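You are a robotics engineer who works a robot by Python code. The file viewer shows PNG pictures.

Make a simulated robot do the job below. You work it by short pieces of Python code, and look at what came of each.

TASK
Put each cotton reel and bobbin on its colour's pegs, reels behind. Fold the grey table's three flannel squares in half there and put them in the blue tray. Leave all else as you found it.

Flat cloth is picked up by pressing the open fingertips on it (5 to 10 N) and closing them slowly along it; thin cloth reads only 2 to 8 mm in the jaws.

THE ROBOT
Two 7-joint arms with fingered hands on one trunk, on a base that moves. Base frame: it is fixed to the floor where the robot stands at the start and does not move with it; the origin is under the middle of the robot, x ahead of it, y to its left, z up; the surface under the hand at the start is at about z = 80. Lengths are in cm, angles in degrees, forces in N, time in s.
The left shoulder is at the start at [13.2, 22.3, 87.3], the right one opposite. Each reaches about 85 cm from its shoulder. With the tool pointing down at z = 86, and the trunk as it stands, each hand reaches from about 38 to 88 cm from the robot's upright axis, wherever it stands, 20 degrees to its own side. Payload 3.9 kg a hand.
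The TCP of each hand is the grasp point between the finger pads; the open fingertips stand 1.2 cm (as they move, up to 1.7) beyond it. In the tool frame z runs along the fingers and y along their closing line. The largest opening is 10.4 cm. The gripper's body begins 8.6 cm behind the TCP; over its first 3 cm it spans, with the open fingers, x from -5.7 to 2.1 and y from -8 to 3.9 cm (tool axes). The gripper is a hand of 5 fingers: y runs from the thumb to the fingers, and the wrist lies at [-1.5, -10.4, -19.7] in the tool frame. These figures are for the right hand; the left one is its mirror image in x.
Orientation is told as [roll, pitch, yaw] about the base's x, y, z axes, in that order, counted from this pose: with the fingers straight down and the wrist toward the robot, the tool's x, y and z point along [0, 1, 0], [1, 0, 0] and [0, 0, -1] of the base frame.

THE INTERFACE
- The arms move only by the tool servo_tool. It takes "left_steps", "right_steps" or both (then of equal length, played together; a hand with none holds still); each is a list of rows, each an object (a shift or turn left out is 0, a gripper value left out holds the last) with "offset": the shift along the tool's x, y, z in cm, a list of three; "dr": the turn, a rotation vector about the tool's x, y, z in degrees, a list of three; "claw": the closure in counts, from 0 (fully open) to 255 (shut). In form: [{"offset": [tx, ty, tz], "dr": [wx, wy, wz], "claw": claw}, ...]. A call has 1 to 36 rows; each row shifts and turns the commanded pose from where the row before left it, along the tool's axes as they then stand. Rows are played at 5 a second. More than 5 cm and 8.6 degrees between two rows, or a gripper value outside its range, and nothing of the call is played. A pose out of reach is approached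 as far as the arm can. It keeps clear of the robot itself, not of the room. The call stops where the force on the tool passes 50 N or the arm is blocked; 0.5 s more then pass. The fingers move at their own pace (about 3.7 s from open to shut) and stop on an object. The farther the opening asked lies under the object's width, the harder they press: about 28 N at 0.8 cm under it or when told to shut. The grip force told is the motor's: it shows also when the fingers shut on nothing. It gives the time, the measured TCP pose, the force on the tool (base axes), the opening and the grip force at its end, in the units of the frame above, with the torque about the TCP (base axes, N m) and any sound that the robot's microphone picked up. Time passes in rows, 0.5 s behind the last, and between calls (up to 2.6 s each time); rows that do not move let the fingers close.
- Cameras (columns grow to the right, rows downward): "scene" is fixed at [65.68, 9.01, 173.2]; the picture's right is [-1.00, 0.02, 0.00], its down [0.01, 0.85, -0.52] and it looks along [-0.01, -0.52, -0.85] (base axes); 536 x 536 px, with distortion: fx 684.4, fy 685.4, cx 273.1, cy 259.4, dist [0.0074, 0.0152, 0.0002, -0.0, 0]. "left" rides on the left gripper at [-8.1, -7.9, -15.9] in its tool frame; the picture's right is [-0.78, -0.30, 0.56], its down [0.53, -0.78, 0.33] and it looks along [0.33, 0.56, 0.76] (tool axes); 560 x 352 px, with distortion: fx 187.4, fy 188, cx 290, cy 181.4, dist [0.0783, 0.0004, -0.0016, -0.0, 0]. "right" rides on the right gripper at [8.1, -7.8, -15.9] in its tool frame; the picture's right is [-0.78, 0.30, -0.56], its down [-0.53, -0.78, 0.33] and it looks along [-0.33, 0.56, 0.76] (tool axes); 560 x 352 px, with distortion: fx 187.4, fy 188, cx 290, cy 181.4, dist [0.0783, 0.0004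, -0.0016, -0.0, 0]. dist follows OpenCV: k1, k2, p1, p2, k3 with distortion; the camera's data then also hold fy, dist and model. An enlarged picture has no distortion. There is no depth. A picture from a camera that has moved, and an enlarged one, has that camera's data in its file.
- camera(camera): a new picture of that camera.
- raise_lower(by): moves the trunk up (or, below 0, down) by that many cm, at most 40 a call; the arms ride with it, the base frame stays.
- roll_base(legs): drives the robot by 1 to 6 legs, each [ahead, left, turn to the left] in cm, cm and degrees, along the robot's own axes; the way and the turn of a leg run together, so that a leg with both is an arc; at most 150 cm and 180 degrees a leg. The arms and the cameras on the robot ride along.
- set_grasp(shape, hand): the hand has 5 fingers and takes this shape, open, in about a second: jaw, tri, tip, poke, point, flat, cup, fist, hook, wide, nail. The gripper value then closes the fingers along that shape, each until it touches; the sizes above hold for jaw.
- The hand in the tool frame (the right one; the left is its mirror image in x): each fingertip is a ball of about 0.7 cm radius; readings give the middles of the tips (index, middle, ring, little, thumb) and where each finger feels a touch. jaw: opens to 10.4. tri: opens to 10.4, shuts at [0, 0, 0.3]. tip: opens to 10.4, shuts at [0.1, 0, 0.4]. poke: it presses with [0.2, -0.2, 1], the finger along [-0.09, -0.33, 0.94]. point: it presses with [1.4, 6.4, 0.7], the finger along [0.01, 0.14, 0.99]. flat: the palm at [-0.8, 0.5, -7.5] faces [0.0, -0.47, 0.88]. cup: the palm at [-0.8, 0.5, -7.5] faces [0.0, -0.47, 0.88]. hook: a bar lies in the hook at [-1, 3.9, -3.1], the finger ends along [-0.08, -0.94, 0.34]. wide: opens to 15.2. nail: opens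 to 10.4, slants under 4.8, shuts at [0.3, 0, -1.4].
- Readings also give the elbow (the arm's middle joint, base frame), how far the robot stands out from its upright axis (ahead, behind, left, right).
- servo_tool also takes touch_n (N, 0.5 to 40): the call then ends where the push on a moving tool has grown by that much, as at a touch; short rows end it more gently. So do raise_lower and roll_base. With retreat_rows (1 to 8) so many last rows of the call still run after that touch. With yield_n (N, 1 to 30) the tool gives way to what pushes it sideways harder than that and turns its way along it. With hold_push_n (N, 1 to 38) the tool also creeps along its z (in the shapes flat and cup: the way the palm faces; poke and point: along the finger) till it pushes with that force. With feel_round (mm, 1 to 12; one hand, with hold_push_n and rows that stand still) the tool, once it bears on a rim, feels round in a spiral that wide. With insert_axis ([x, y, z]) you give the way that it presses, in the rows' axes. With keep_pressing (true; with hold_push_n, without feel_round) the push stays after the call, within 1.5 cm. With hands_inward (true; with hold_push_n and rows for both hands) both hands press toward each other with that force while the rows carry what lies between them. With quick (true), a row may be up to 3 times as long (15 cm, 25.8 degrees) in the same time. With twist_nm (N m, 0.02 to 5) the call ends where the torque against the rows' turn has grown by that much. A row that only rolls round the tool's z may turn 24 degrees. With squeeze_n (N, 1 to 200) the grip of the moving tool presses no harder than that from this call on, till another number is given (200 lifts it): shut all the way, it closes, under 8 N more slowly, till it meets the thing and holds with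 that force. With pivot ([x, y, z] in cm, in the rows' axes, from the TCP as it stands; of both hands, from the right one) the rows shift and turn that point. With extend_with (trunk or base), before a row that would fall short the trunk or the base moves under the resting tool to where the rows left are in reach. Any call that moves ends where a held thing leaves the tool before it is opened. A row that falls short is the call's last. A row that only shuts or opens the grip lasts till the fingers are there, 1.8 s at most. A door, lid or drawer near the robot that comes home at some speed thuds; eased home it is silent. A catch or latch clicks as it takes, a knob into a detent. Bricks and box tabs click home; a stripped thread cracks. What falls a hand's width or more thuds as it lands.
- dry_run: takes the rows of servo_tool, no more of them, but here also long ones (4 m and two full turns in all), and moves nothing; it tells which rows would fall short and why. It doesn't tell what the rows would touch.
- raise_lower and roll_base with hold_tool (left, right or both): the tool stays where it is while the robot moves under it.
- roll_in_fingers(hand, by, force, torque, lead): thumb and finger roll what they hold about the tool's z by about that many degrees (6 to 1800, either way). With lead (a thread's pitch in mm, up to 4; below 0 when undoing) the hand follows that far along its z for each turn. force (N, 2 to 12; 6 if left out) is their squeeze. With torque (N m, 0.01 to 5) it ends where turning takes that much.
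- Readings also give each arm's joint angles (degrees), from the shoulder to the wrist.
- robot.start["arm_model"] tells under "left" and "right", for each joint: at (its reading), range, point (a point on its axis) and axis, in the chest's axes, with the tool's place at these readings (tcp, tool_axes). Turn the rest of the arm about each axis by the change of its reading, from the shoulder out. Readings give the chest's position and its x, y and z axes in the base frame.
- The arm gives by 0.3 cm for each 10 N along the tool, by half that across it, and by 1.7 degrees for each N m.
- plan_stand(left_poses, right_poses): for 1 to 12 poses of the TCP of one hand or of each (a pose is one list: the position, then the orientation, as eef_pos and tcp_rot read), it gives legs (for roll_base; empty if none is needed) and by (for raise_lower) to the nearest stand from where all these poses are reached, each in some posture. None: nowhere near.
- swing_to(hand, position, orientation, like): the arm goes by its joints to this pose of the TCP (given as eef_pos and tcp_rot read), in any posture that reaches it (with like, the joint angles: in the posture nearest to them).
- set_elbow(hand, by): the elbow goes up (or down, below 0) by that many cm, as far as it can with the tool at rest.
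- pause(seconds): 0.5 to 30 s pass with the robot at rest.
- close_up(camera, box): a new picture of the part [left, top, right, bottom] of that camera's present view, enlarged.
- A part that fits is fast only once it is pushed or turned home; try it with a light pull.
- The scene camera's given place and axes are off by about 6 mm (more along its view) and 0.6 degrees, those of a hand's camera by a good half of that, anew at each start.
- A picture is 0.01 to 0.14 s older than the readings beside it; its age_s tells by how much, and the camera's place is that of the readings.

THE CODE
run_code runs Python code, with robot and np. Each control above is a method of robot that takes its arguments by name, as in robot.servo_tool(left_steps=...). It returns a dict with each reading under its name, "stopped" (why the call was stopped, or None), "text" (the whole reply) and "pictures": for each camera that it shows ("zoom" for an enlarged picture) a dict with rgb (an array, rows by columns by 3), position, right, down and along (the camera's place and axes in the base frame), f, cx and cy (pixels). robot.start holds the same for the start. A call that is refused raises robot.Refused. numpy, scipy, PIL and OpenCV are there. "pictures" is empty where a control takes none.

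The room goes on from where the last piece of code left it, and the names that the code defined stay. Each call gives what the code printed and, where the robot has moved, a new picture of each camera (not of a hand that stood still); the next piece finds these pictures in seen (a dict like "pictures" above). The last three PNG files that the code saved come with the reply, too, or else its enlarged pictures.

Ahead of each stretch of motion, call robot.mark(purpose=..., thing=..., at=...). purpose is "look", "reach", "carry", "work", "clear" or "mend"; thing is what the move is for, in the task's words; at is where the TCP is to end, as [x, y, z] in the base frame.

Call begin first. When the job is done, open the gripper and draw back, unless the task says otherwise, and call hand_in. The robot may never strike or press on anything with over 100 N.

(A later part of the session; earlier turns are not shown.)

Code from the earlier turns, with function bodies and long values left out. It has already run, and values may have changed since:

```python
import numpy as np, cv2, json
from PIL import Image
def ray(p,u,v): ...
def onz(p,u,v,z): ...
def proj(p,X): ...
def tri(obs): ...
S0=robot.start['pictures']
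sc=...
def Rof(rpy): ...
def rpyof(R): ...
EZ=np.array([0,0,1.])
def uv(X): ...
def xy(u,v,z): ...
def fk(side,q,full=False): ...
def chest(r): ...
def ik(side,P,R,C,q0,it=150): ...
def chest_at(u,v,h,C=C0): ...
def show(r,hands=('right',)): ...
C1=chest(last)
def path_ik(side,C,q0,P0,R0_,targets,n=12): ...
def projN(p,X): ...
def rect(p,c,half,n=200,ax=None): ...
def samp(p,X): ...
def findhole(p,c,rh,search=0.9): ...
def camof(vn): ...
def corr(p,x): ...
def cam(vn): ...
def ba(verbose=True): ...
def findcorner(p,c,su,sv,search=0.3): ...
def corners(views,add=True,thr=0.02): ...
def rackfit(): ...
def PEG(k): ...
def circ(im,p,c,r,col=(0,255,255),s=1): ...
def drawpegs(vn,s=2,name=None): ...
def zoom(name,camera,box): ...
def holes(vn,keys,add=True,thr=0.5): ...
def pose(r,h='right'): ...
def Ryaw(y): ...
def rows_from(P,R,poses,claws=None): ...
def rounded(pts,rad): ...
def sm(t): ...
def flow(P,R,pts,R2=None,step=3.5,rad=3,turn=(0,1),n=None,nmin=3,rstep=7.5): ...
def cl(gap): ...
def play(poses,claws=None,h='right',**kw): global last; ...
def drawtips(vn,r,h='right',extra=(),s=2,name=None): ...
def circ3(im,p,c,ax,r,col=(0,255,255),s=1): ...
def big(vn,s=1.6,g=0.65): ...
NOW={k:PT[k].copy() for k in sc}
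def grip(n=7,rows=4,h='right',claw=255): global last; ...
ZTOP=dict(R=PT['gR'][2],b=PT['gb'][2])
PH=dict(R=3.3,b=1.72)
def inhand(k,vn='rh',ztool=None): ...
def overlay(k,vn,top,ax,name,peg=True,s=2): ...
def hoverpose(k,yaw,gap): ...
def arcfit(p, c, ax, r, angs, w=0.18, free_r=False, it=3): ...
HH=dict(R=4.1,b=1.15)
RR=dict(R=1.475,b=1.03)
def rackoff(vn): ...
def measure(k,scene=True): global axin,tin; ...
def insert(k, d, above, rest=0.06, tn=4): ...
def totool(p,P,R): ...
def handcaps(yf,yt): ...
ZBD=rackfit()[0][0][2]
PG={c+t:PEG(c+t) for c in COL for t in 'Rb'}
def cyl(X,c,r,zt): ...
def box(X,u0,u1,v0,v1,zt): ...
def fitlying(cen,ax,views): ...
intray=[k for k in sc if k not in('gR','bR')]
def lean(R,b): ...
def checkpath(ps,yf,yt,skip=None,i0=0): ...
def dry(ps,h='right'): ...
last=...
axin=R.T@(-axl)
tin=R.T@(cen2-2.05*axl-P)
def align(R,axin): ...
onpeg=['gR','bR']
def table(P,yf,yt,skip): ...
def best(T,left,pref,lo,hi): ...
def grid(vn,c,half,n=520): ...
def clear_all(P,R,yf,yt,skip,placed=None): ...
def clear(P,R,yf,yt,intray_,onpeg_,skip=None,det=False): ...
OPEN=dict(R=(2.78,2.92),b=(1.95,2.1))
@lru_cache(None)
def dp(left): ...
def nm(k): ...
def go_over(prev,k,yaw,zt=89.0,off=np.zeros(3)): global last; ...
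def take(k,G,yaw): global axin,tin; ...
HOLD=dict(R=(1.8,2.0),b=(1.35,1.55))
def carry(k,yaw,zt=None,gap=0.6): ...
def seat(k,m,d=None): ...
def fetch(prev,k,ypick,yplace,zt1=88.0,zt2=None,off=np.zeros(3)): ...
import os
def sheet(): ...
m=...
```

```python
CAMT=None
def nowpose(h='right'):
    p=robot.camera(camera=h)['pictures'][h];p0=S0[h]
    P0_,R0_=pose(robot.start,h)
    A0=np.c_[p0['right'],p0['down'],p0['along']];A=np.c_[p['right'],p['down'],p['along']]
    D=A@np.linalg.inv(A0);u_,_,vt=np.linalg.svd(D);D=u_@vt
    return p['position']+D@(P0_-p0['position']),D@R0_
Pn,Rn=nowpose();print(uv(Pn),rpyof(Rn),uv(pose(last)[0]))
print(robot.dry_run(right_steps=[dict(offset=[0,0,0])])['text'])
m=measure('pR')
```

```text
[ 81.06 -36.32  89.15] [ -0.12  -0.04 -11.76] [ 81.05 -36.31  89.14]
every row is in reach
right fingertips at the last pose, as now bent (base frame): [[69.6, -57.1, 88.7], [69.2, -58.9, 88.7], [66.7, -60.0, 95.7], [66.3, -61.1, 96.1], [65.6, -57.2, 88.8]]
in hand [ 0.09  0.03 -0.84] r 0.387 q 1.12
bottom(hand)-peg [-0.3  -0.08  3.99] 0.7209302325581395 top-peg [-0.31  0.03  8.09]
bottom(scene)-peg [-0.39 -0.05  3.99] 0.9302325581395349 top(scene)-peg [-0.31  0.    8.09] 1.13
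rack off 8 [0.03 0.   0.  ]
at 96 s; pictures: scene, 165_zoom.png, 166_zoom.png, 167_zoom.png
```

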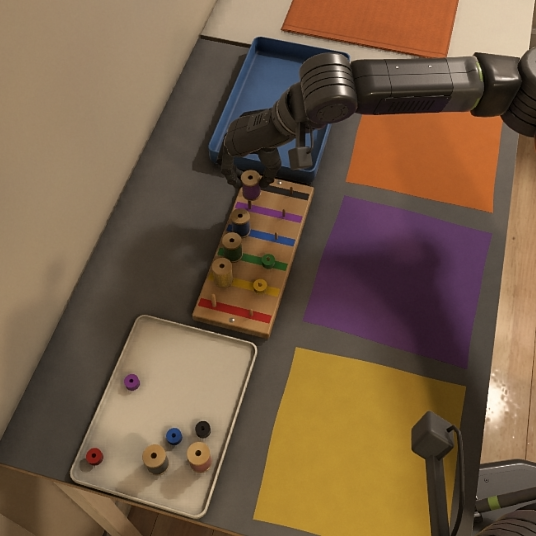

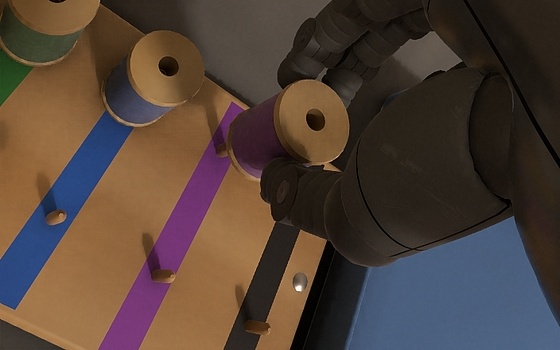

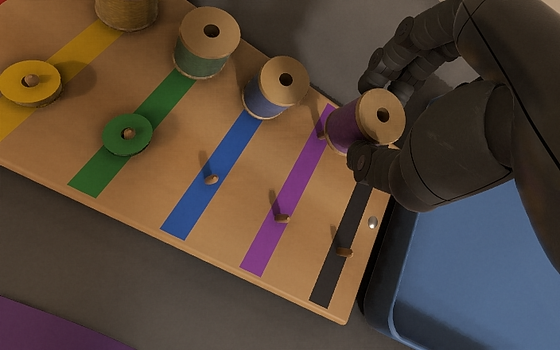

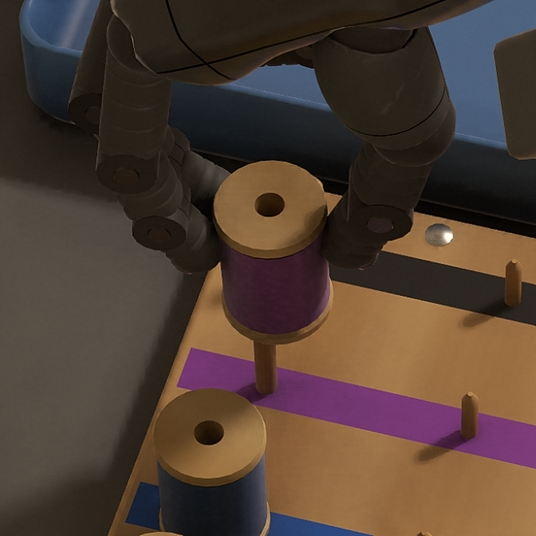

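```python
def trim(k,m,d):
    P,R=pose(last);top,bot,off=m;dz=(bot-PEG(k))[2]-PH[k[1]]-0.25
    play(flow(P,R,[P-np.r_[d[:2],dz]],n=2));return measure(k)
m=trim('pR',m,xy(-0.35,-0.02,0))
top,bot,off=m;d=(top+bot)/2-off-PEG('pR');print(uv(d))
if np.linalg.norm(d[:2])<0.15 and seat('pR',m):
    m=fetch('pR','rR',-25,5,zt1=88.8)
sheet()
```

```text
stopped: None | t 96.6
right xyz [ 67.93 -57.72  88.61] uv [ 81.4  -36.33  88.61] rot [-0.1, 0.0, -11.9] F [-0.3, 0.0, -0.1] gap 2.21 grip 6.8 q [109.4, 90.3, -93.5, 92.0, 76.1, -61.7, 23.4] el [ 42.78 -49.38 105.3 ]
  err [-0.01 -0.04 -0.09] tips [[0.92, 1.91, 0.43], [-0.99, 1.83, 0.42], [-2.49, -0.34, -6.65], [-3.72, -0.5, -6.99], [-0.03, -1.95, 0.33]]
in hand [ 0.09  0.03 -0.84] r 0.385 q 1.14
bottom(hand)-peg [ 0.04 -0.11  3.46] 0.8604651162790697 top-peg [0.05 0.   7.56]
bottom(scene)-peg [-0.08 -0.06  3.46] 0.9534883720930233 top(scene)-peg [ 0.01 -0.    7.56] 1.12
rack off 8 [0.03 0.01 0.  ]
[ 0.02 -0.07  5.51]
stopped: None | t 98.6
right xyz [ 67.96 -57.62  85.27] uv [ 81.4  -36.23  85.27] rot [-0.1, -0.1, -11.9] F [0.5, -0.4, 0.3] gap 2.21 grip 7.3 q [105.6, 90.6, -95.7, 92.5, 74.8, -56.0, 25.4] el [ 42.68 -49.41 105.  ]
  err [0.03 0.03 0.04] tips [[0.9, 1.79, 0.41], [-0.91, 1.69, 0.32], [-2.49, -0.34, -6.65], [-3.72, -0.5, -6.99], [-0.03, -1.95, 0.33]]
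in hand [ 0.13 -0.03 -0.84] r 0.39 q 1.26
top against peg [-0.02  0.14  4.22] should be 4.1
seated
worst (1.71, 'kR', 17) rows 18 at grasp [(0.89, 'kR'), (1.47, 'rimF'), (1.54, 'bb'), (1.58, 'kb')]
every row is in reach
open 4.16 [[0.98, 2.84, 0.52], [-0.93, 2.79, 0.37], [-2.5, -0.62, -5.73], [-3.68, -0.76, -6.25], [0.12, -2.97, 0.22]]
stopped: None | t 104.8
right xyz [ 74.44 -16.62  86.62] uv [76.11  4.94 86.62] rot [0.0, 0.1, -41.0] F [-0.5, 0.3, 0.0] gap 4.16 grip 0.1 q [104.4, 30.4, -94.2, 91.5, 58.8, -99.7, 106.6] el [ 60.82 -22.01 107.4 ]
  err [-0.14  0.02  0.02] tips [[0.98, 2.84, 0.52], [-0.93, 2.79, 0.37], [-2.46, -0.69, -5.56], [-3.68, -0.76, -6.25], [0.12, -2.97, 0.22]]
seen off [ 0.02 -0.03  0.  ] 0.389 1.27
stopped: None | t 106.7
right xyz [ 74.58 -16.67  83.9 ] uv [76.26  4.93 83.9 ] rot [0.0, 0.2, -41.5] F [-0.3, 0.2, -0.1] gap 4.16 grip 0.0 q [101.6, 30.1, -95.0, 90.9, 56.7, -98.1, 108.0] el [ 60.89 -21.89 105.9 ]
  err [ 0.   -0.03  0.03] tips [[0.98, 2.84, 0.52], [-0.93, 2.79, 0.37], [-2.46, -0.69, -5.56], [-3.68, -0.76, -6.25], [0.12, -2.97, 0.22]]
stopped: None | t 108.5
right xyz [ 74.57 -16.7   83.87] uv [76.26  4.9  83.87] rot [0.0, 0.2, -41.5] F [-0.2, 0.2, -0.2] gap 2.24 grip 5.1 q [101.6, 30.2, -95.0, 91.0, 56.6, -98.1, 108.0] el [ 60.89 -21.89 105.9 ]
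[[0.91, 1.77, 0.37], [-0.89, 1.79, 0.37], [-2.55, -0.61, -6.19], [-3.56, -0.75, -6.66], [-0.05, -2.1, 0.27]]
['right_touch: [[0.85, 1.32, 0.33], [-0.66, 1.23, 0.38], -, -, [0.11, -1.42, 0.23]]']
in hand [ 0.04 -0.03 -0.8 ] r 0.394 q 0.91
worst (1.21, 'kR', 0) load 1.73 rows 14 at place [(2.11, 'pegrb'), (2.21, 'onyR'), (3.37, 'pegyR'), (3.74, 'rimR')]
every row is in reach
stopped: None | t 111.8
right xyz [ 73.3  -39.73  89.16] uv [ 81.5  -17.56  89.16] rot [0.1, -0.1, -11.5] F [-0.2, 0.2, -0.3] gap 2.08 grip 4.7 q [106.3, 71.3, -91.1, 101.5, 64.2, -70.6, 52.8] el [ 51.53 -42.96 106.5 ]
  err [-0.01 -0.11  0.08] tips [[0.91, 1.77, 0.37], [-0.89, 1.71, 0.37], [-2.45, -0.5, -6.39], [-3.67, -0.6, -7.03], [-0.05, -2.1, 0.27]]
in hand [ 0.13 -0.08 -0.8 ] r 0.393 q 1.08
bottom(hand)-peg [-0.05 -0.05  3.98] 0.8372093023255814 top-peg [-0.05 -0.02  8.08]
bottom(scene)-peg [-0.05 -0.04  3.98] 0.8372093023255814 top(scene)-peg [-0.07 -0.01  8.08] 1.18
rack off 4 [0.02 0.   0.  ]
at 112 s; pictures: scene, right, sheet.png
```

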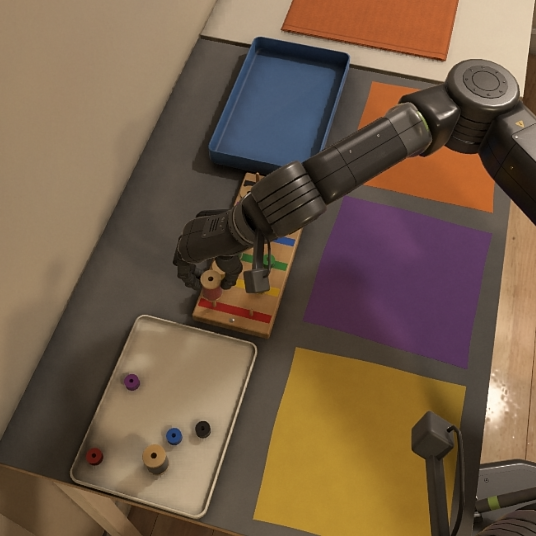

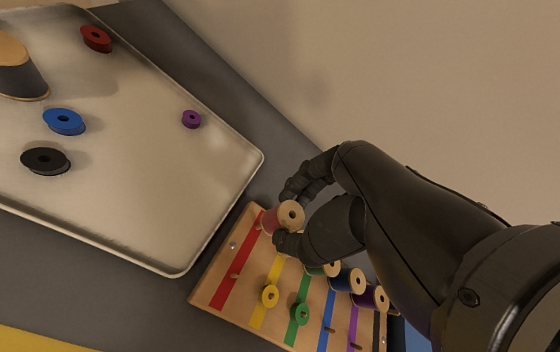

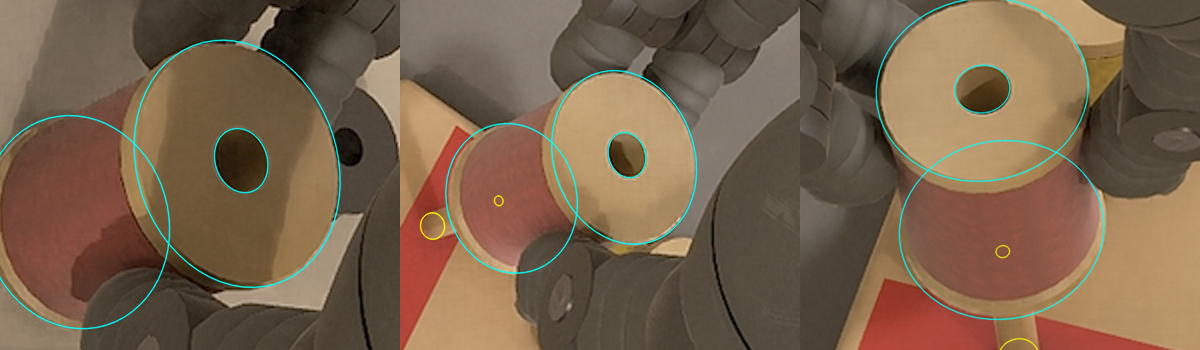

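```python
if seat('rR',m):
    m=fetch('rR','bb',-10,-45,zt1=88.3,zt2=88.2)
sheet()
```

```text
stopped: None | t 114.1
right xyz [ 73.39 -39.64  85.24] uv [ 81.57 -17.45  85.24] rot [0.1, -0.1, -11.5] F [-0.2, -0.2, 0.9] gap 2.08 grip 5.3 q [101.6, 71.4, -92.4, 101.8, 60.5, -66.0, 55.7] el [ 51.56 -43.06 105.4 ]
  err [ 0.01  0.07 -0.02] tips [[0.91, 1.77, 0.37], [-0.89, 1.71, 0.37], [-2.45, -0.5, -6.39], [-3.67, -0.6, -7.03], [-0.05, -2.1, 0.27]]
in hand [ 0.09 -0.06 -0.8 ] r 0.393 q 1.06
top against peg [0.03 0.06 4.16] should be 4.1
seated
worst (1.47, 'kR', 9) rows 11 at grasp [(0.85, 'kb'), (1.47, 'kR'), (3.36, 'rimF'), (4.64, 'pb')]
every row is in reach
open 3.93 [[0.81, 2.7, 0.44], [-0.88, 2.74, 0.4], [-2.47, -0.65, -5.43], [-3.53, -0.91, -6.2], [0.0, -2.91, 0.39]]
stopped: None | t 118.6
right xyz [ 78.25 -19.93  83.93] uv [80.7   2.83 83.93] rot [-0.1, 0.2, -26.0] F [0.0, 0.3, -0.1] gap 2.51 grip 0.0 q [102.0, 36.7, -95.7, 88.9, 54.9, -83.8, 88.6] el [ 60.41 -25.57 106.  ]
  err [-0.06  0.06 -0.07] tips [[0.89, 1.97, 0.37], [-0.88, 1.97, 0.4], [-2.57, -0.6, -5.64], [-3.68, -0.83, -6.05], [-0.04, -2.14, 0.32]]
seen off [0.01 0.01 0.  ] 0.299 0.69
stopped: None | t 120.2
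right xyz [ 78.3  -20.03  81.84] uv [80.77  2.75 81.84] rot [0.1, -0.3, -26.5] F [0.0, -0.1, 0.2] gap 2.51 grip 0.1 q [99.7, 36.6, -96.2, 88.8, 52.6, -82.5, 90.5] el [ 60.41 -25.57 104.9 ]
  err [-0.01 -0.04  0.04] tips [[0.89, 1.97, 0.37], [-0.88, 1.97, 0.4], [-2.57, -0.6, -5.64], [-3.68, -0.83, -6.05], [-0.04, -2.14, 0.32]]
stopped: None | t 121.8
right xyz [ 78.3  -20.08  81.8 ] uv [80.79  2.7  81.8 ] rot [0.1, -0.3, -26.4] F [-0.1, 0.2, 0.0] gap 1.16 grip 4.7 q [99.7, 36.7, -96.2, 88.9, 52.6, -82.4, 90.4] el [ 60.41 -25.57 104.9 ]
[[0.87, 1.28, 0.36], [-0.97, 1.19, 0.27], [-2.47, -0.73, -6.05], [-3.52, -0.79, -6.64], [0.0, -1.46, 0.28]]
['right_touch: [[0.61, 0.9, 0.38], [-0.54, 0.68, 0.33], -, -, [0.0, -0.87, 0.34]]']
in hand [0.14 0.02 0.15] r 0.309 q 0.27
worst (1.05, 'kb', 0) load 1.52 rows 18 at place [(0.89, 'onpR'), (1.02, 'onbR'), (1.22, 'pegpb'), (1.68, 'ongb')]
every row is in reach
stopped: None | t 126.2
right xyz [ 63.62 -51.56  85.63] uv [ 75.53 -31.63  85.63] rot [-0.1, -0.5, -61.2] F [0.0, -0.1, 0.0] gap 1.16 grip 4.6 q [104.1, 83.2, -94.6, 111.0, 53.0, -93.6, 94.9] el [ 46.27 -47.42 105.6 ]
  err [ 0.05 -0.04  0.12] tips [[0.87, 1.28, 0.36], [-0.94, 1.17, 0.45], [-2.48, -0.47, -6.42], [-3.67, -0.58, -6.89], [0.0, -1.46, 0.28]]
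in hand [0.11 0.06 0.15] r 0.303 q 0.51
bottom(hand)-peg [ 0.05 -0.07  2.44] 0.813953488372093 top-peg [ 0.07 -0.07  3.59]
bottom(scene)-peg [ 0.01 -0.01  2.44] 0.7674418604651163 top(scene)-peg [ 0.04 -0.02  3.59] 0.29
rack off 6 [ 0.01 -0.04  0.  ]
at 126 s; pictures: scene, right, sheet.png
```

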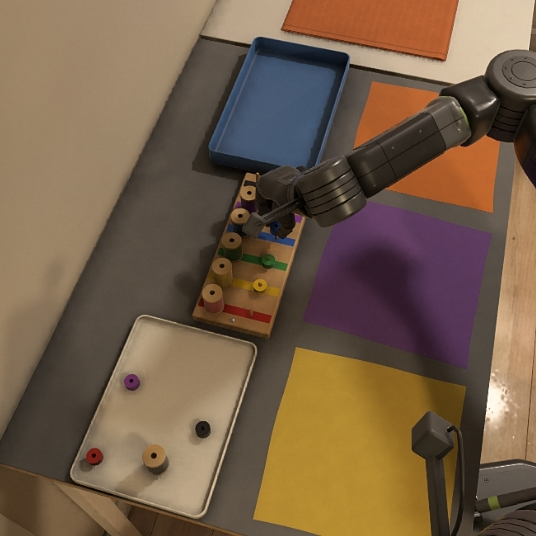

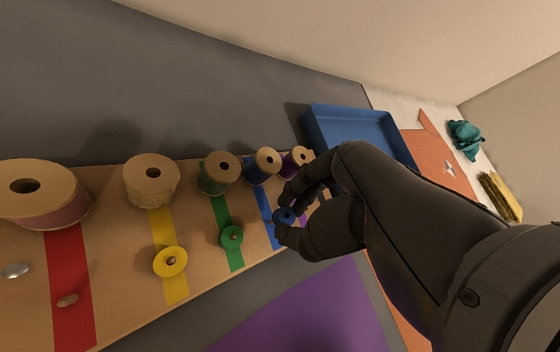

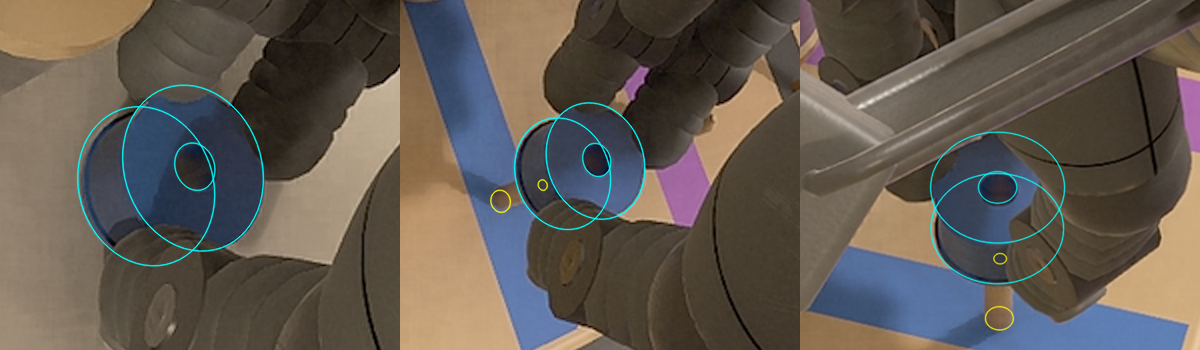

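```python
if seat('bb',m):
    m=fetch('bb','kb',25,0,zt1=87.8,zt2=88.2)
sheet()
```

```text
stopped: None | t 128.0
right xyz [ 63.63 -51.44  83.32] uv [ 75.51 -31.51  83.32] rot [0.1, 0.0, -61.2] F [-0.2, -0.4, 0.4] gap 1.16 grip 5.3 q [101.3, 83.1, -95.7, 110.8, 51.9, -90.6, 97.1] el [ 46.34 -47.3  105.2 ]
  err [0.04 0.08 0.05] tips [[0.94, 1.39, 0.37], [-0.86, 1.36, 0.44], [-2.48, -0.47, -6.42], [-3.67, -0.58, -6.89], [0.0, -1.46, 0.28]]
in hand [0.09 0.08 0.15] r 0.302 q 0.1
top against peg [0.05 0.02 1.28] should be 1.15
seated
worst (0.98, 'onbR', 0) rows 20 at grasp [(0.72, 'rimF'), (1.58, 'kR'), (7.31, 'pb'), (8.07, 'rimL')]
every row is in reach
open 2.48 [[0.94, 1.98, 0.4], [-0.88, 2.01, 0.38], [-2.42, -0.55, -5.77], [-3.68, -0.77, -6.31], [0.0, -2.06, 0.28]]
stopped: None | t 134.2
right xyz [ 74.42 -20.94  83.86] uv [77.31  0.79 83.86] rot [-0.3, 0.2, 8.7] F [-0.1, 0.2, 0.2] gap 2.51 grip 0.1 q [101.5, 50.8, -94.9, 101.7, 59.9, -64.1, 57.2] el [ 58.09 -33.34 105.7 ]
  err [ 0.01 -0.05 -0.14] tips [[0.94, 1.98, 0.4], [-0.88, 2.01, 0.38], [-2.55, -0.77, -5.47], [-3.62, -0.75, -6.21], [0.0, -2.06, 0.28]]
seen off [0.02 0.03 0.  ] 0.291 0.34
stopped: None | t 135.7
right xyz [ 74.37 -20.91  81.83] uv [77.25  0.8  81.83] rot [0.1, -0.2, 8.7] F [0.1, 0.7, 0.3] gap 2.51 grip 0.0 q [98.9, 51.1, -95.2, 101.9, 57.0, -61.9, 58.8] el [ 58.02 -33.46 104.7 ]
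  err [-0.04 -0.02  0.03] tips [[0.94, 1.98, 0.4], [-0.88, 2.01, 0.38], [-2.55, -0.77, -5.47], [-3.62, -0.75, -6.21], [0.0, -2.06, 0.28]]
stopped: None | t 137.4
right xyz [ 74.38 -20.9   81.82] uv [77.26  0.82 81.82] rot [0.1, -0.2, 8.7] F [0.3, 0.7, 0.6] gap 1.22 grip 5.6 q [98.9, 51.0, -95.2, 101.8, 57.0, -61.9, 58.9] el [ 58.02 -33.46 104.7 ]
[[0.83, 1.5, 0.41], [-0.89, 1.31, 0.37], [-2.5, -0.67, -6.19], [-3.58, -0.67, -6.82], [-0.06, -1.36, 0.3]]
['right_touch: [[0.64, 1.0, 0.44], [-0.46, 0.91, 0.38], -, -, [0.02, -0.89, 0.32]]']
in hand [0.15 0.12 0.17] r 0.279 q 0.17
worst (1.25, 'rimF', 0) load 2.66 rows 21 at place [(0.93, 'pegkR'), (1.0, 'blue'), (2.19, 'onpR'), (3.37, 'pegpb')]
every row is in reach
stopped: None | t 142.1
right xyz [ 60.82 -60.58  85.6 ] uv [ 75.38 -41.07  85.6 ] rot [-0.3, 0.1, -16.5] F [0.3, 0.3, 0.2] gap 1.22 grip 6.1 q [106.4, 103.0, -94.4, 101.8, 73.1, -58.8, 26.5] el [ 36.1  -51.85 104.3 ]
  err [-0.04  0.02  0.06] tips [[1.01, 1.41, 0.37], [-0.89, 1.31, 0.37], [-2.46, -0.37, -6.42], [-3.72, -0.6, -7.12], [-0.06, -1.36, 0.3]]
in hand [0.07 0.14 0.17] r 0.298 q 0.81
bottom(hand)-peg [-0.04 -0.11  2.38] 0.6511627906976745 top-peg [-0.01 -0.07  3.53]
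bottom(scene)-peg [-0.08 -0.09  2.39] 0.9534883720930233 top(scene)-peg [-0.04 -0.09  3.53] 0.99
rack off 9 [0.03 0.01 0.  ]
at 142 s; pictures: scene, right, sheet.png
```

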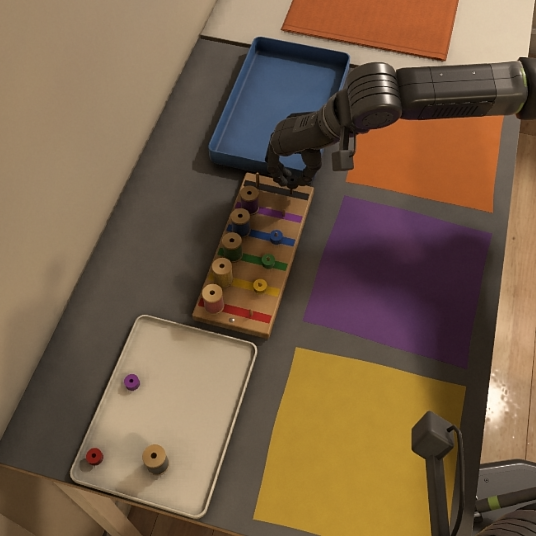

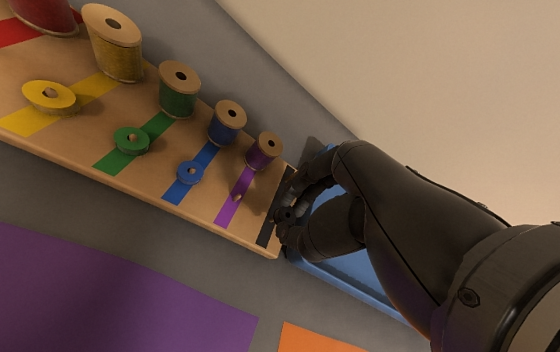

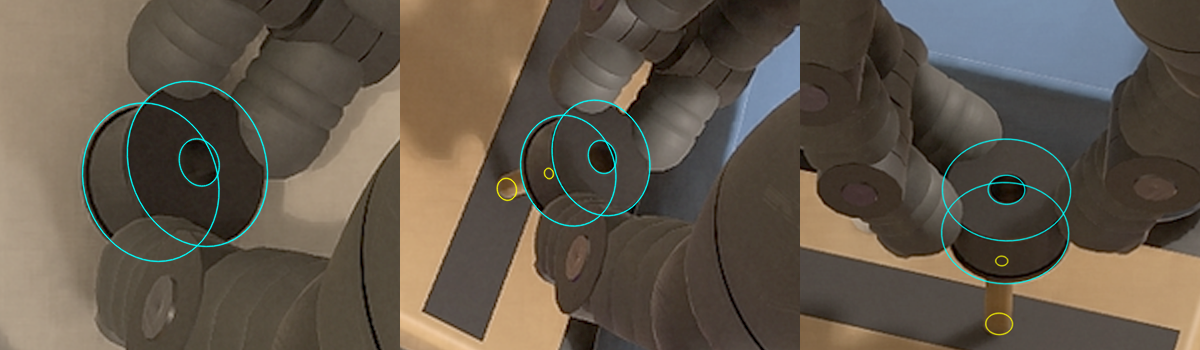

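```python
if seat('kb',m,d=xy(-0.06,-0.08,0)):
    m=fetch('kb','kR',15,5,zt1=88.3)
sheet()
```

```text
stopped: None | t 143.8
right xyz [ 60.9  -60.51  83.25] uv [ 75.44 -40.99  83.25] rot [-0.3, 0.2, -16.5] F [0.0, 0.1, 0.6] gap 1.22 grip 6.9 q [104.3, 102.8, -97.0, 101.6, 71.6, -54.5, 28.2] el [ 36.2  -51.82 104.4 ]
  err [-0.    0.01 -0.05] tips [[1.01, 1.41, 0.37], [-0.89, 1.31, 0.37], [-2.46, -0.37, -6.42], [-3.72, -0.6, -7.12], [-0.06, -1.36, 0.3]]
in hand [0.18 0.33 0.17] r 0.298 q -0.22
top against peg [0.23 0.13 1.18] should be 1.15
NOT SEATED
at 144 s; pictures: scene, right, sheet.png
```

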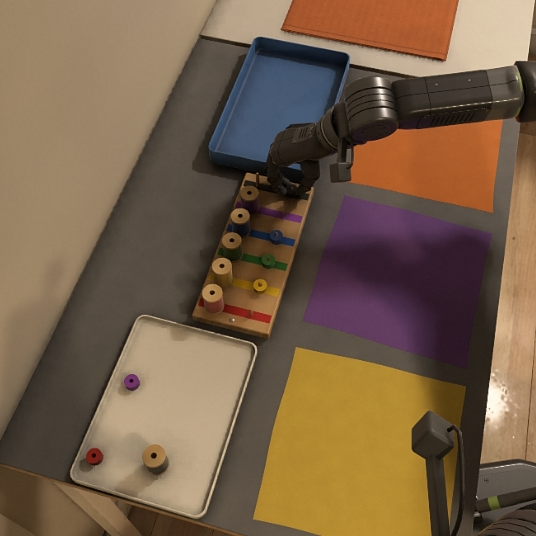

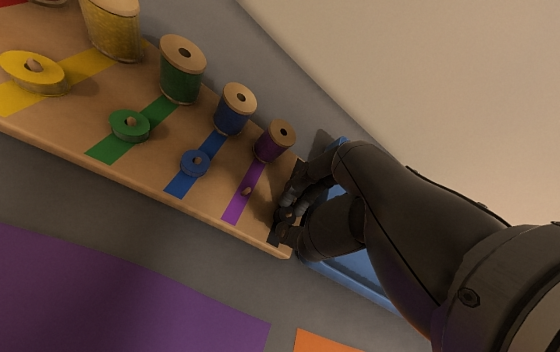

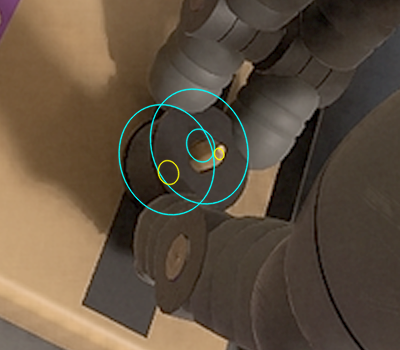

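```python
onpeg.append('kb');intray.remove('kb')
m=fetch('kb','kR',15,5,zt1=88.3)
sheet()
```

```text
worst (1.01, 'pegkR', 0) rows 21 at grasp [(3.25, 'rimL'), (3.98, 'rb'), (4.78, 'rimF'), (6.42, 'rimB')]
every row is in reach
open 2.51 [[0.87, 2.05, 0.38], [-0.77, 1.98, 0.36], [-2.52, -0.73, -5.61], [-3.73, -0.82, -6.14], [0.02, -2.11, 0.29]]
stopped: None | t 150.0
right xyz [ 80.18 -16.35  86.78] uv [81.55  6.81 86.78] rot [0.3, 0.1, -1.3] F [-0.2, 0.3, 0.0] gap 3.99 grip 0.1 q [103.6, 36.7, -93.1, 85.5, 60.9, -70.3, 63.1] el [ 60.43 -25.67 106.9 ]
  err [-0.11  0.08  0.18] tips [[0.89, 2.72, 0.41], [-0.82, 2.77, 0.48], [-2.52, -0.73, -5.61], [-3.73, -0.82, -6.14], [0.0, -2.89, 0.27]]
seen off [-0.    0.03  0.  ] 0.389 1.01
stopped: None | t 152.2
right xyz [ 80.35 -16.47  83.87] uv [81.74  6.74 83.87] rot [-0.1, -0.3, -1.3] F [-0.2, 0.6, -0.2] gap 3.99 grip 0.0 q [100.6, 36.6, -93.8, 85.3, 57.6, -68.2, 64.5] el [ 60.5  -25.55 105.4 ]
  err [ 0.06 -0.04 -0.  ] tips [[0.89, 2.72, 0.41], [-0.82, 2.77, 0.48], [-2.52, -0.73, -5.61], [-3.73, -0.82, -6.14], [0.0, -2.89, 0.27]]
stopped: None | t 154.0
right xyz [ 80.35 -16.46  83.87] uv [81.74  6.75 83.87] rot [-0.1, -0.3, -1.3] F [-0.3, 0.7, -0.2] gap 2.44 grip 5.6 q [100.6, 36.6, -93.8, 85.3, 57.7, -68.2, 64.5] el [ 60.5  -25.55 105.4 ]
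[[0.89, 2.01, 0.4], [-0.82, 2.0, 0.33], [-2.5, -0.73, -6.16], [-3.62, -0.73, -6.7], [0.04, -1.84, 0.3]]
['right_touch: [[0.76, 1.42, 0.45], [-0.59, 1.55, 0.25], -, -, [0.02, -1.2, 0.28]]']
in hand [ 0.08  0.24 -0.8 ] r 0.392 q 0.62
worst (2.99, 'onpR', 23) load 1.76 rows 24 at place [(1.53, 'blue'), (1.62, 'onkb'), (1.92, 'pegkb'), (2.19, 'onpR')]
every row is in reach
stopped: None | t 159.3
right xyz [ 66.43 -62.25  89.15] uv [ 81.23 -41.1   89.15] rot [-0.2, 0.2, -11.1] F [-0.5, 0.3, 0.3] gap 2.38 grip 7.1 q [103.3, 92.8, -86.1, 86.1, 81.3, -61.5, 12.8] el [ 41.49 -49.96 105.2 ]
  err [ 0.07 -0.07  0.06] tips [[0.91, 1.95, 0.36], [-0.88, 1.8, 0.37], [-2.41, -0.33, -6.59], [-3.66, -0.56, -7.05], [0.0, -1.88, 0.31]]
in hand [ 0.03  0.19 -0.8 ] r 0.388 q 1.14
bottom(hand)-peg [ 0.01 -0.09  3.96] 0.5813953488372093 top-peg [ 0.07 -0.1   8.06]
bottom(scene)-peg [-0.06 -0.16  3.96] 1.0 top(scene)-peg [ 0.04 -0.18  8.06] 1.12
rack off 6 [0.04 0.   0.  ]
at 159 s; pictures: scene, right, sheet.png
```

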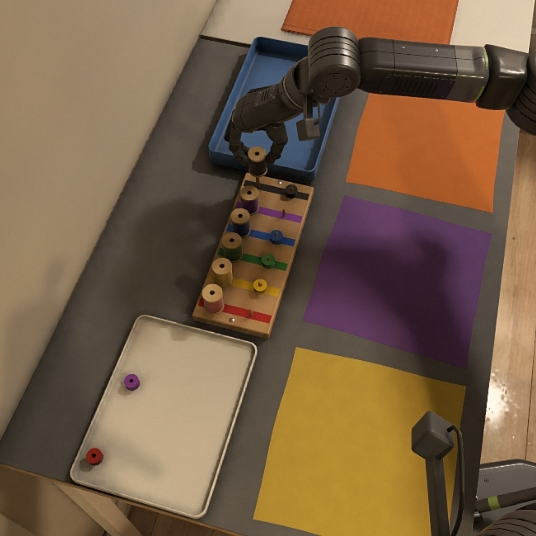

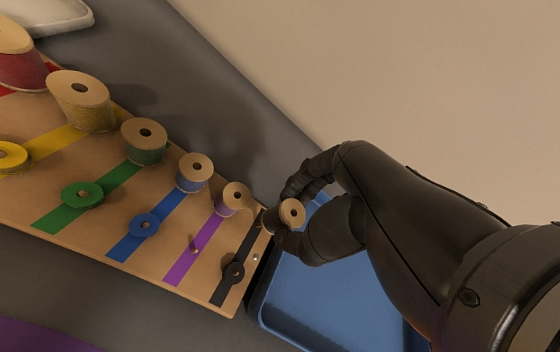

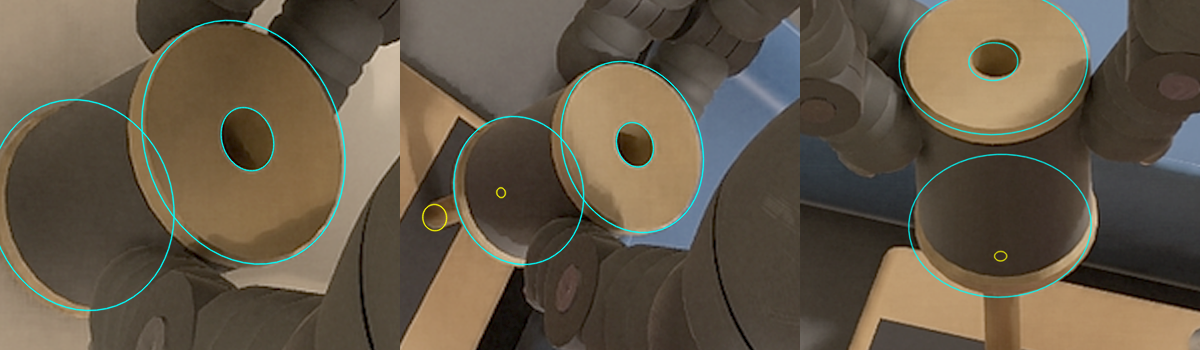

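```python
ok=seat('kR',m,d=xy(-0.02,-0.1,0));sheet()
for k in ('pb','rb'):
    print(k,'pick',[(y,clear(np.r_[NOW[k][:2],81.8],Ryaw(y),*OPEN['b'],intray,onpeg,k)) for y in (0,30,45,60,70,80,90)])
    print(k,'place',[(y,clear(PG[k]+1.35*EZ,Ryaw(y),*OPEN['b'],intray,onpeg,k)) for y in (-60,-50,-45,-40,-30,30,45,60,75,90)])
for st in [(14,-2,7),(14,-2,20),(14,-2,25),(16,-3,22)]:
    C=chest_at(*st,C=C1);print(st)
    for n,X,y in [('pb',np.r_[NOW['pb'][:2],81.8],60),('pb',np.r_[NOW['pb'][:2],81.8],75),('rb',np.r_[NOW['rb'][:2],81.8],90),('rb',np.r_[NOW['rb'][:2],88],90),('ppb',PG['pb']+1.4*EZ,-50),('prb',PG['rb']+1.4*EZ,-45)]:
        q,e,el=ik('right',X,Ryaw(y),C,[100,50,-95,70,80,-55,20]);print('  ',n,y,q.round(0),round(e,2),uv(el))
```

```text
stopped: None | t 161.6
right xyz [ 66.48 -62.15  85.24] uv [ 81.25 -40.99  85.24] rot [-0.2, 0.3, -11.1] F [-0.3, 0.3, 0.3] gap 2.38 grip 6.8 q [99.1, 93.2, -89.2, 86.6, 81.2, -54.4, 14.4] el [ 41.33 -50.12 105.1 ]
  err [ 0.    0.01 -0.03] tips [[0.91, 1.95, 0.36], [-0.88, 1.8, 0.37], [-2.41, -0.33, -6.59], [-3.66, -0.56, -7.05], [0.0, -1.88, 0.31]]
in hand [ 0.04  0.17 -0.8 ] r 0.387 q 1.21
top against peg [0.07 0.01 4.15] should be 4.1
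seated
pb pick [(0, (-0.0, 'rimB')), (30, (-0.11, 'rimB')), (45, (0.02, 'rimB')), (60, (0.29, 'rimB')), (70, (0.57, 'rimB')), (80, (0.89, 'rimB')), (90, (1.24, 'rimB'))]
pb place [(-60, (0.28, 'onkb')), (-50, (0.56, 'onkb')), (-45, (0.73, 'onkb')), (-40, (0.53, 'onkR')), (-30, (0.17, 'onkR')), (30, (-0.51, 'onpR')), (45, (0.26, 'onbR')), (60, (0.27, 'onbR')), (75, (0.42, 'onbb')), (90, (0.4, 'onkb'))]
rb pick [(0, (-0.57, 'rimB')), (30, (-0.55, 'rimB')), (45, (-0.55, 'rimB')), (60, (-0.5, 'rimB')), (70, (-0.3, 'rimB')), (80, (-0.02, 'rimB')), (90, (0.31, 'rimB'))]
rb place [(-60, (0.28, 'onyb')), (-50, (0.55, 'onyb')), (-45, (0.73, 'onyb')), (-40, (0.52, 'onyR')), (-30, (0.17, 'onyR')), (30, (-0.51, 'onrR')), (45, (0.32, 'onrR')), (60, (0.34, 'onrR')), (75, (0.57, 'onyb')), (90, (0.4, 'onyb'))]
(14, -2, 7)
   pb 60 [ 94.  42. -85.  55. 103. -55. -30.] 0.0 [ 59.68 -29.01 102.51]
   pb 75 [ 93.  37. -81.  42. 111. -65. -53.] 0.0 [ 60.33 -25.98 102.03]
   rb 90 [ 96.   9. -77.   4. 114. -74. -77.] 2.22 [ 60.1  -13.12 102.65]
   rb 90 [102.   9. -78.   4. 113. -79. -74.] 2.18 [ 60.15 -13.03 105.81]
   ppb -50 [105.  87. -99. 107.  52. -89.  95.] 0.0 [ 44.55 -48.67 104.93]
   prb -45 [ 104.   61.  -99.  108.   57. -100.  114.] 0.0 [ 55.22 -38.76 105.91]
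(14, -2, 20)
   pb 60 [ 94.  66. -88.  71. 103. -52. -24.] 0.0 [ 61.25 -31.18 103.51]
   pb 75 [ 92.  62. -84.  61. 113. -60. -47.] 0.0 [ 62.09 -29.26 102.79]
   rb 90 [ 93.  38. -79.  33. 115. -72. -65.] 0.01 [ 64.58 -15.96 102.18]
   rb 90 [ 99.  39. -80.  33. 113. -77. -62.] 0.0 [ 64.69 -15.94 105.15]
   ppb -50 [106. 109. -98. 113.  50. -89.  91.] 0.01 [ 43.4  -47.3  103.68]
   prb -45 [ 105.   83.  -99.  118.   55. -102.  114.] 0.0 [ 55.79 -39.08 105.11]
(14, -2, 25)
   pb 60 [ 95.  75. -90.  75. 104. -51. -24.] 0.0 [ 61.48 -31.42 103.98]
   pb 75 [ 92.  71. -85.  66. 115. -59. -47.] 0.0 [ 62.39 -29.69 103.36]
   rb 90 [ 92.  50. -80.  44. 116. -69. -61.] 0.02 [ 65.66 -17.94 102.21]
   rb 90 [ 99.  50. -81.  44. 114. -75. -58.] 0.0 [ 65.78 -17.86 104.92]
   ppb -50 [105. 118. -97. 115.  50. -89.  89.] 0.0 [ 42.69 -46.32 103.29]
   prb -45 [ 105.   92.  -99.  121.   54. -103.  113.] 0.0 [ 55.47 -38.98 104.65]
(16, -3, 22)
   pb 60 [ 95.  71. -90.  79. 100. -50. -18.] 0.0 [ 62.92 -33.13 103.91]
   pb 75 [ 92.  68. -86.  71. 112. -57. -42.] 0.02 [ 63.7  -31.62 103.24]
   rb 90 [ 92.  47. -81.  48. 114. -67. -57.] 0.0 [ 66.95 -19.87 102.09]
   rb 90 [ 99.  47. -81.  48. 113. -73. -54.] 0.0 [ 67.08 -19.81 104.82]
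   ppb -50 [105. 115. -97. 119.  50. -91.  93.] 0.0 [ 44.14 -48.26 103.43]
   prb -45 [ 105.   86.  -99.  124.   56. -105.  118.] 0.0 [ 57.9  -39.86 104.95]
at 162 s; pictures: scene, right, sheet.png
```

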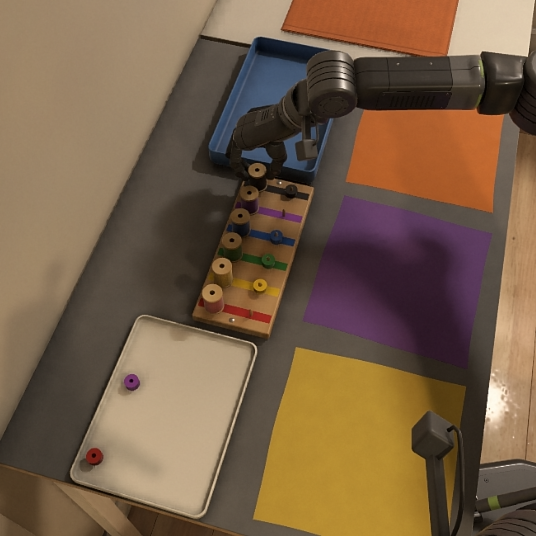

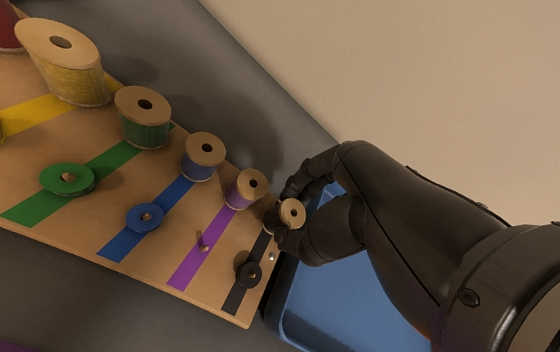

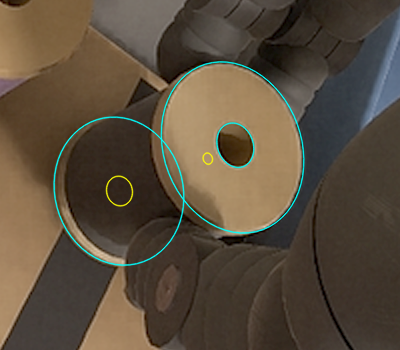

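```python
m=fetch('kR','pb',72,-45,zt1=88.4,zt2=88.4)
sheet()
```

```text
worst (1.52, 'onkR', 2) rows 19 at grasp [(0.63, 'rimB'), (6.07, 'rb'), (6.55, 'rimR'), (9.55, 'onrR')]
every row is in reach
open 4.16 [[0.91, 2.74, 0.39], [-0.89, 2.81, 0.34], [-2.58, -0.77, -5.79], [-3.68, -0.84, -6.22], [-0.04, -2.92, 0.37]]
stopped: None | t 167.4
right xyz [ 84.81 -27.94  84.11] uv [89.24 -3.01 84.11] rot [0.2, -0.1, 55.6] F [0.2, 0.5, -0.2] gap 2.61 grip 0.2 q [93.5, 39.0, -77.3, 46.7, 106.6, -66.0, -46.5] el [ 60.1  -27.02 102.8 ]
  err [ 0.04 -0.02  0.11] tips [[0.92, 1.99, 0.42], [-0.9, 1.96, 0.45], [-2.53, -0.74, -5.5], [-3.54, -0.87, -6.21], [-0.01, -2.04, 0.26]]
seen off [-0.02  0.04  0.  ] 0.297 0.95
stopped: None | t 169.0
right xyz [ 84.8  -27.98  81.8 ] uv [89.24 -3.05 81.8 ] rot [-0.4, 0.0, 55.6] F [0.0, 0.6, 0.1] gap 2.61 grip 0.2 q [92.1, 39.3, -79.6, 47.2, 108.0, -62.8, -47.7] el [ 59.93 -27.17 102.  ]
  err [ 0.03 -0.06  0.  ] tips [[0.92, 1.99, 0.42], [-0.9, 1.96, 0.45], [-2.53, -0.74, -5.5], [-3.54, -0.87, -6.21], [-0.01, -2.04, 0.26]]
stopped: None | t 170.8
right xyz [ 84.79 -27.95  81.81] uv [89.23 -3.03 81.81] rot [-0.4, 0.0, 55.6] F [0.0, 0.7, 0.2] gap 1.45 grip 7.3 q [92.1, 39.3, -79.6, 47.2, 108.0, -62.8, -47.7] el [ 59.93 -27.17 102.  ]
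[[0.94, 1.24, 0.39], [-0.87, 1.17, 0.35], [-2.46, -0.68, -6.2], [-3.61, -0.78, -6.8], [0.01, -1.53, 0.13]]
['right_touch: [[0.63, 0.88, 0.36], [-0.47, 0.88, 0.34], -, -, [0.01, -0.84, 0.2]]']
in hand [0.19 0.06 0.16] r 0.301 q 0.58
worst (0.8, 'rimB', 0) load 1.11 rows 36 at place [(0.55, 'onkb'), (0.97, 'onkR'), (1.1, 'onpR'), (1.15, 'pegkb')]
Traceback (most recent call last):
  File "code55", line 2, in <module>
    m=fetch('kR','pb',72,-45,zt1=88.4,zt2=88.4)
  File "code45", line 9, in fetch
    return carry(k,yplace,zt=zt2)
  File "code43", line 17, in carry
    if worst[0]<0.2 or w2<0.6 or not dry(ps+[(fin,R2)]): print('NOT MOVED');return None
                                     ~~~^^^^^^^^^^^^^^^
  File "code34", line 5, in dry
    P,R=pose(last,h);t=robot.dry_run(**{h+'_steps':rows_from(P,R,ps)})['text'].split('\n')[0];print(t);return t.startswith('every row')
                       ~~~~~~~~~~~~~^^^^^^^^^^^^^^^^^^^^^^^^^^^^^^^^^^
Refused: the rows must be a list of 1 to 36 entries
at 171 s; pictures: scene, right, rh.png
```

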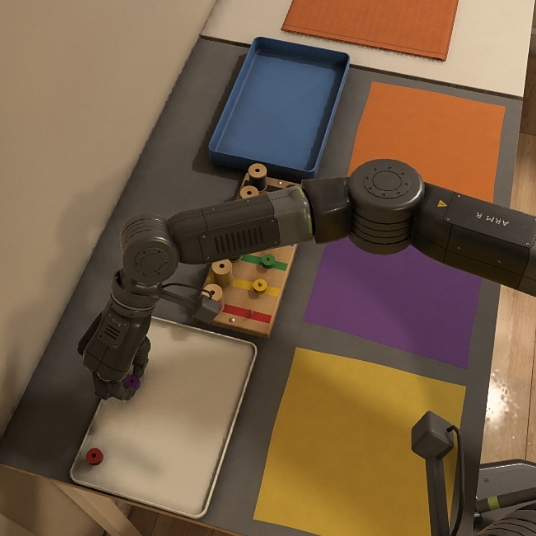

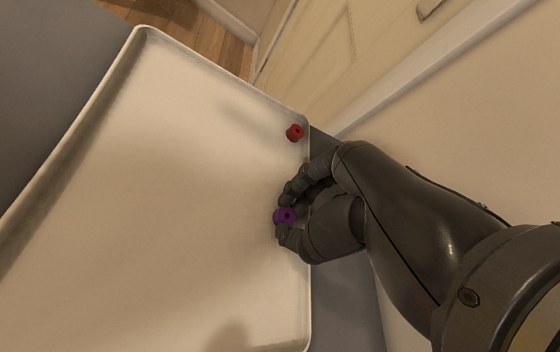

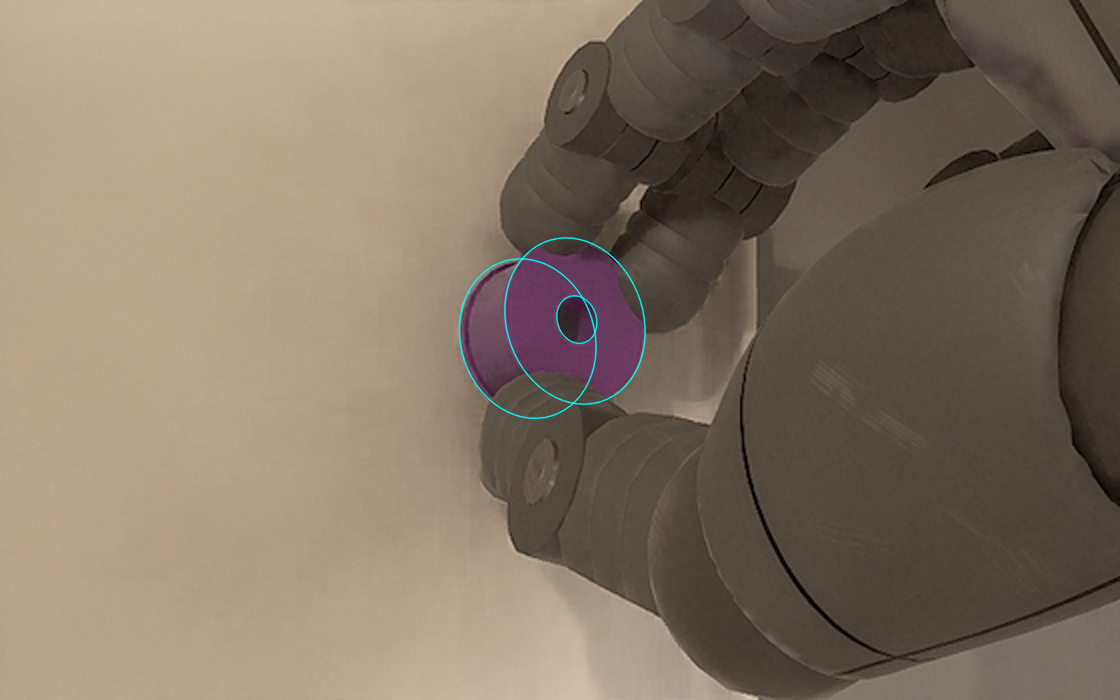

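```python
def carry(k,yaw,zt=None,gap=0.6,turn=(0.1,0.88)):
    P,R=pose(last);T=k[1];H,R2=hoverpose(k,yaw,gap)
    zt=zt or (91.6 if T=='R' else 88.6)
    ps=flow(P,R,[np.r_[P[:2],zt],np.r_[H[:2],zt],H],R2,turn=turn,rad=2.5,step=3.6,rstep=8.3)
    worst=min((*clear(p,r_,*HOLD[T],intray,onpeg,k),i) for i,(p,r_) in enumerate(ps))
    w2=9
    for p,r_ in ps:
        b=p+r_@(tin-axin*HH[T])
        for j in sc:
            if j==k: continue
            obs=[(PG[j],RR[j[1]] if j in onpeg else 0.3,ZBD+max(PH[j[1]],HH[j[1]] if j in onpeg else 0))]+([(NOW[j],RR[j[1]],ZTOP[j[1]])] if j in intray else [])
            for c,rr,zz in obs: w2=min(w2,cyl(b[None],c,rr+RR[T],zz)[0])
    fin=H-(PH[T]+gap)*EZ
    print('worst',worst,'load',round(w2,2),'rows',len(ps),'at place',clear(fin,R2,*OPEN[T],intray,onpeg,k,True))
    if worst[0]<0.2 or w2<0.6 or not dry(ps+[(fin,R2)]): print('NOT MOVED');return None
    robot.mark(purpose='carry',thing=nm(k),at=fin.tolist())
    r=play(ps)
    if r['stopped']: return None
    top,bot,off=measure(k)
    P,R=pose(last);overlay(k,'rp',top,R@axin,'rp.png');overlay(k,'sp',top,R@axin,'sp.png')
    return top,bot,off
m=carry('pb',-43,zt=88.6);sheet()
```

```text
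worst (0.83, 'rimB', 0) load 1.31 rows 27 at place [(0.62, 'onkb'), (0.83, 'onkR'), (0.99, 'onpR'), (1.27, 'pegkb')]
every row is in reach
stopped: None | t 176.4
right xyz [ 62.19 -56.1   85.54] uv [ 75.44 -36.39  85.54] rot [-0.2, 0.3, -58.9] F [-0.1, 0.6, 0.0] gap 1.35 grip 7.1 q [98.7, 89.9, -88.4, 109.0, 53.5, -87.8, 85.6] el [ 42.97 -49.32 105.2 ]
  err [ 0.04 -0.07  0.02] tips [[0.94, 1.24, 0.39], [-0.87, 1.14, 0.28], [-2.47, -0.36, -6.46], [-3.74, -0.64, -7.01], [0.12, -1.46, 0.29]]
in hand [ 0.12 -0.    0.16] r 0.302 q 0.57
bottom(hand)-peg [-0.06 -0.07  2.34] 0.813953488372093 top-peg [-0.04 -0.07  3.49]
bottom(scene)-peg [-0.1  -0.06  2.34] 0.7674418604651163 top(scene)-peg [-0.07 -0.08  3.49] 0.34
rack off 6 [ 0.02 -0.03  0.  ]
at 176 s; pictures: scene, right, sheet.png
```

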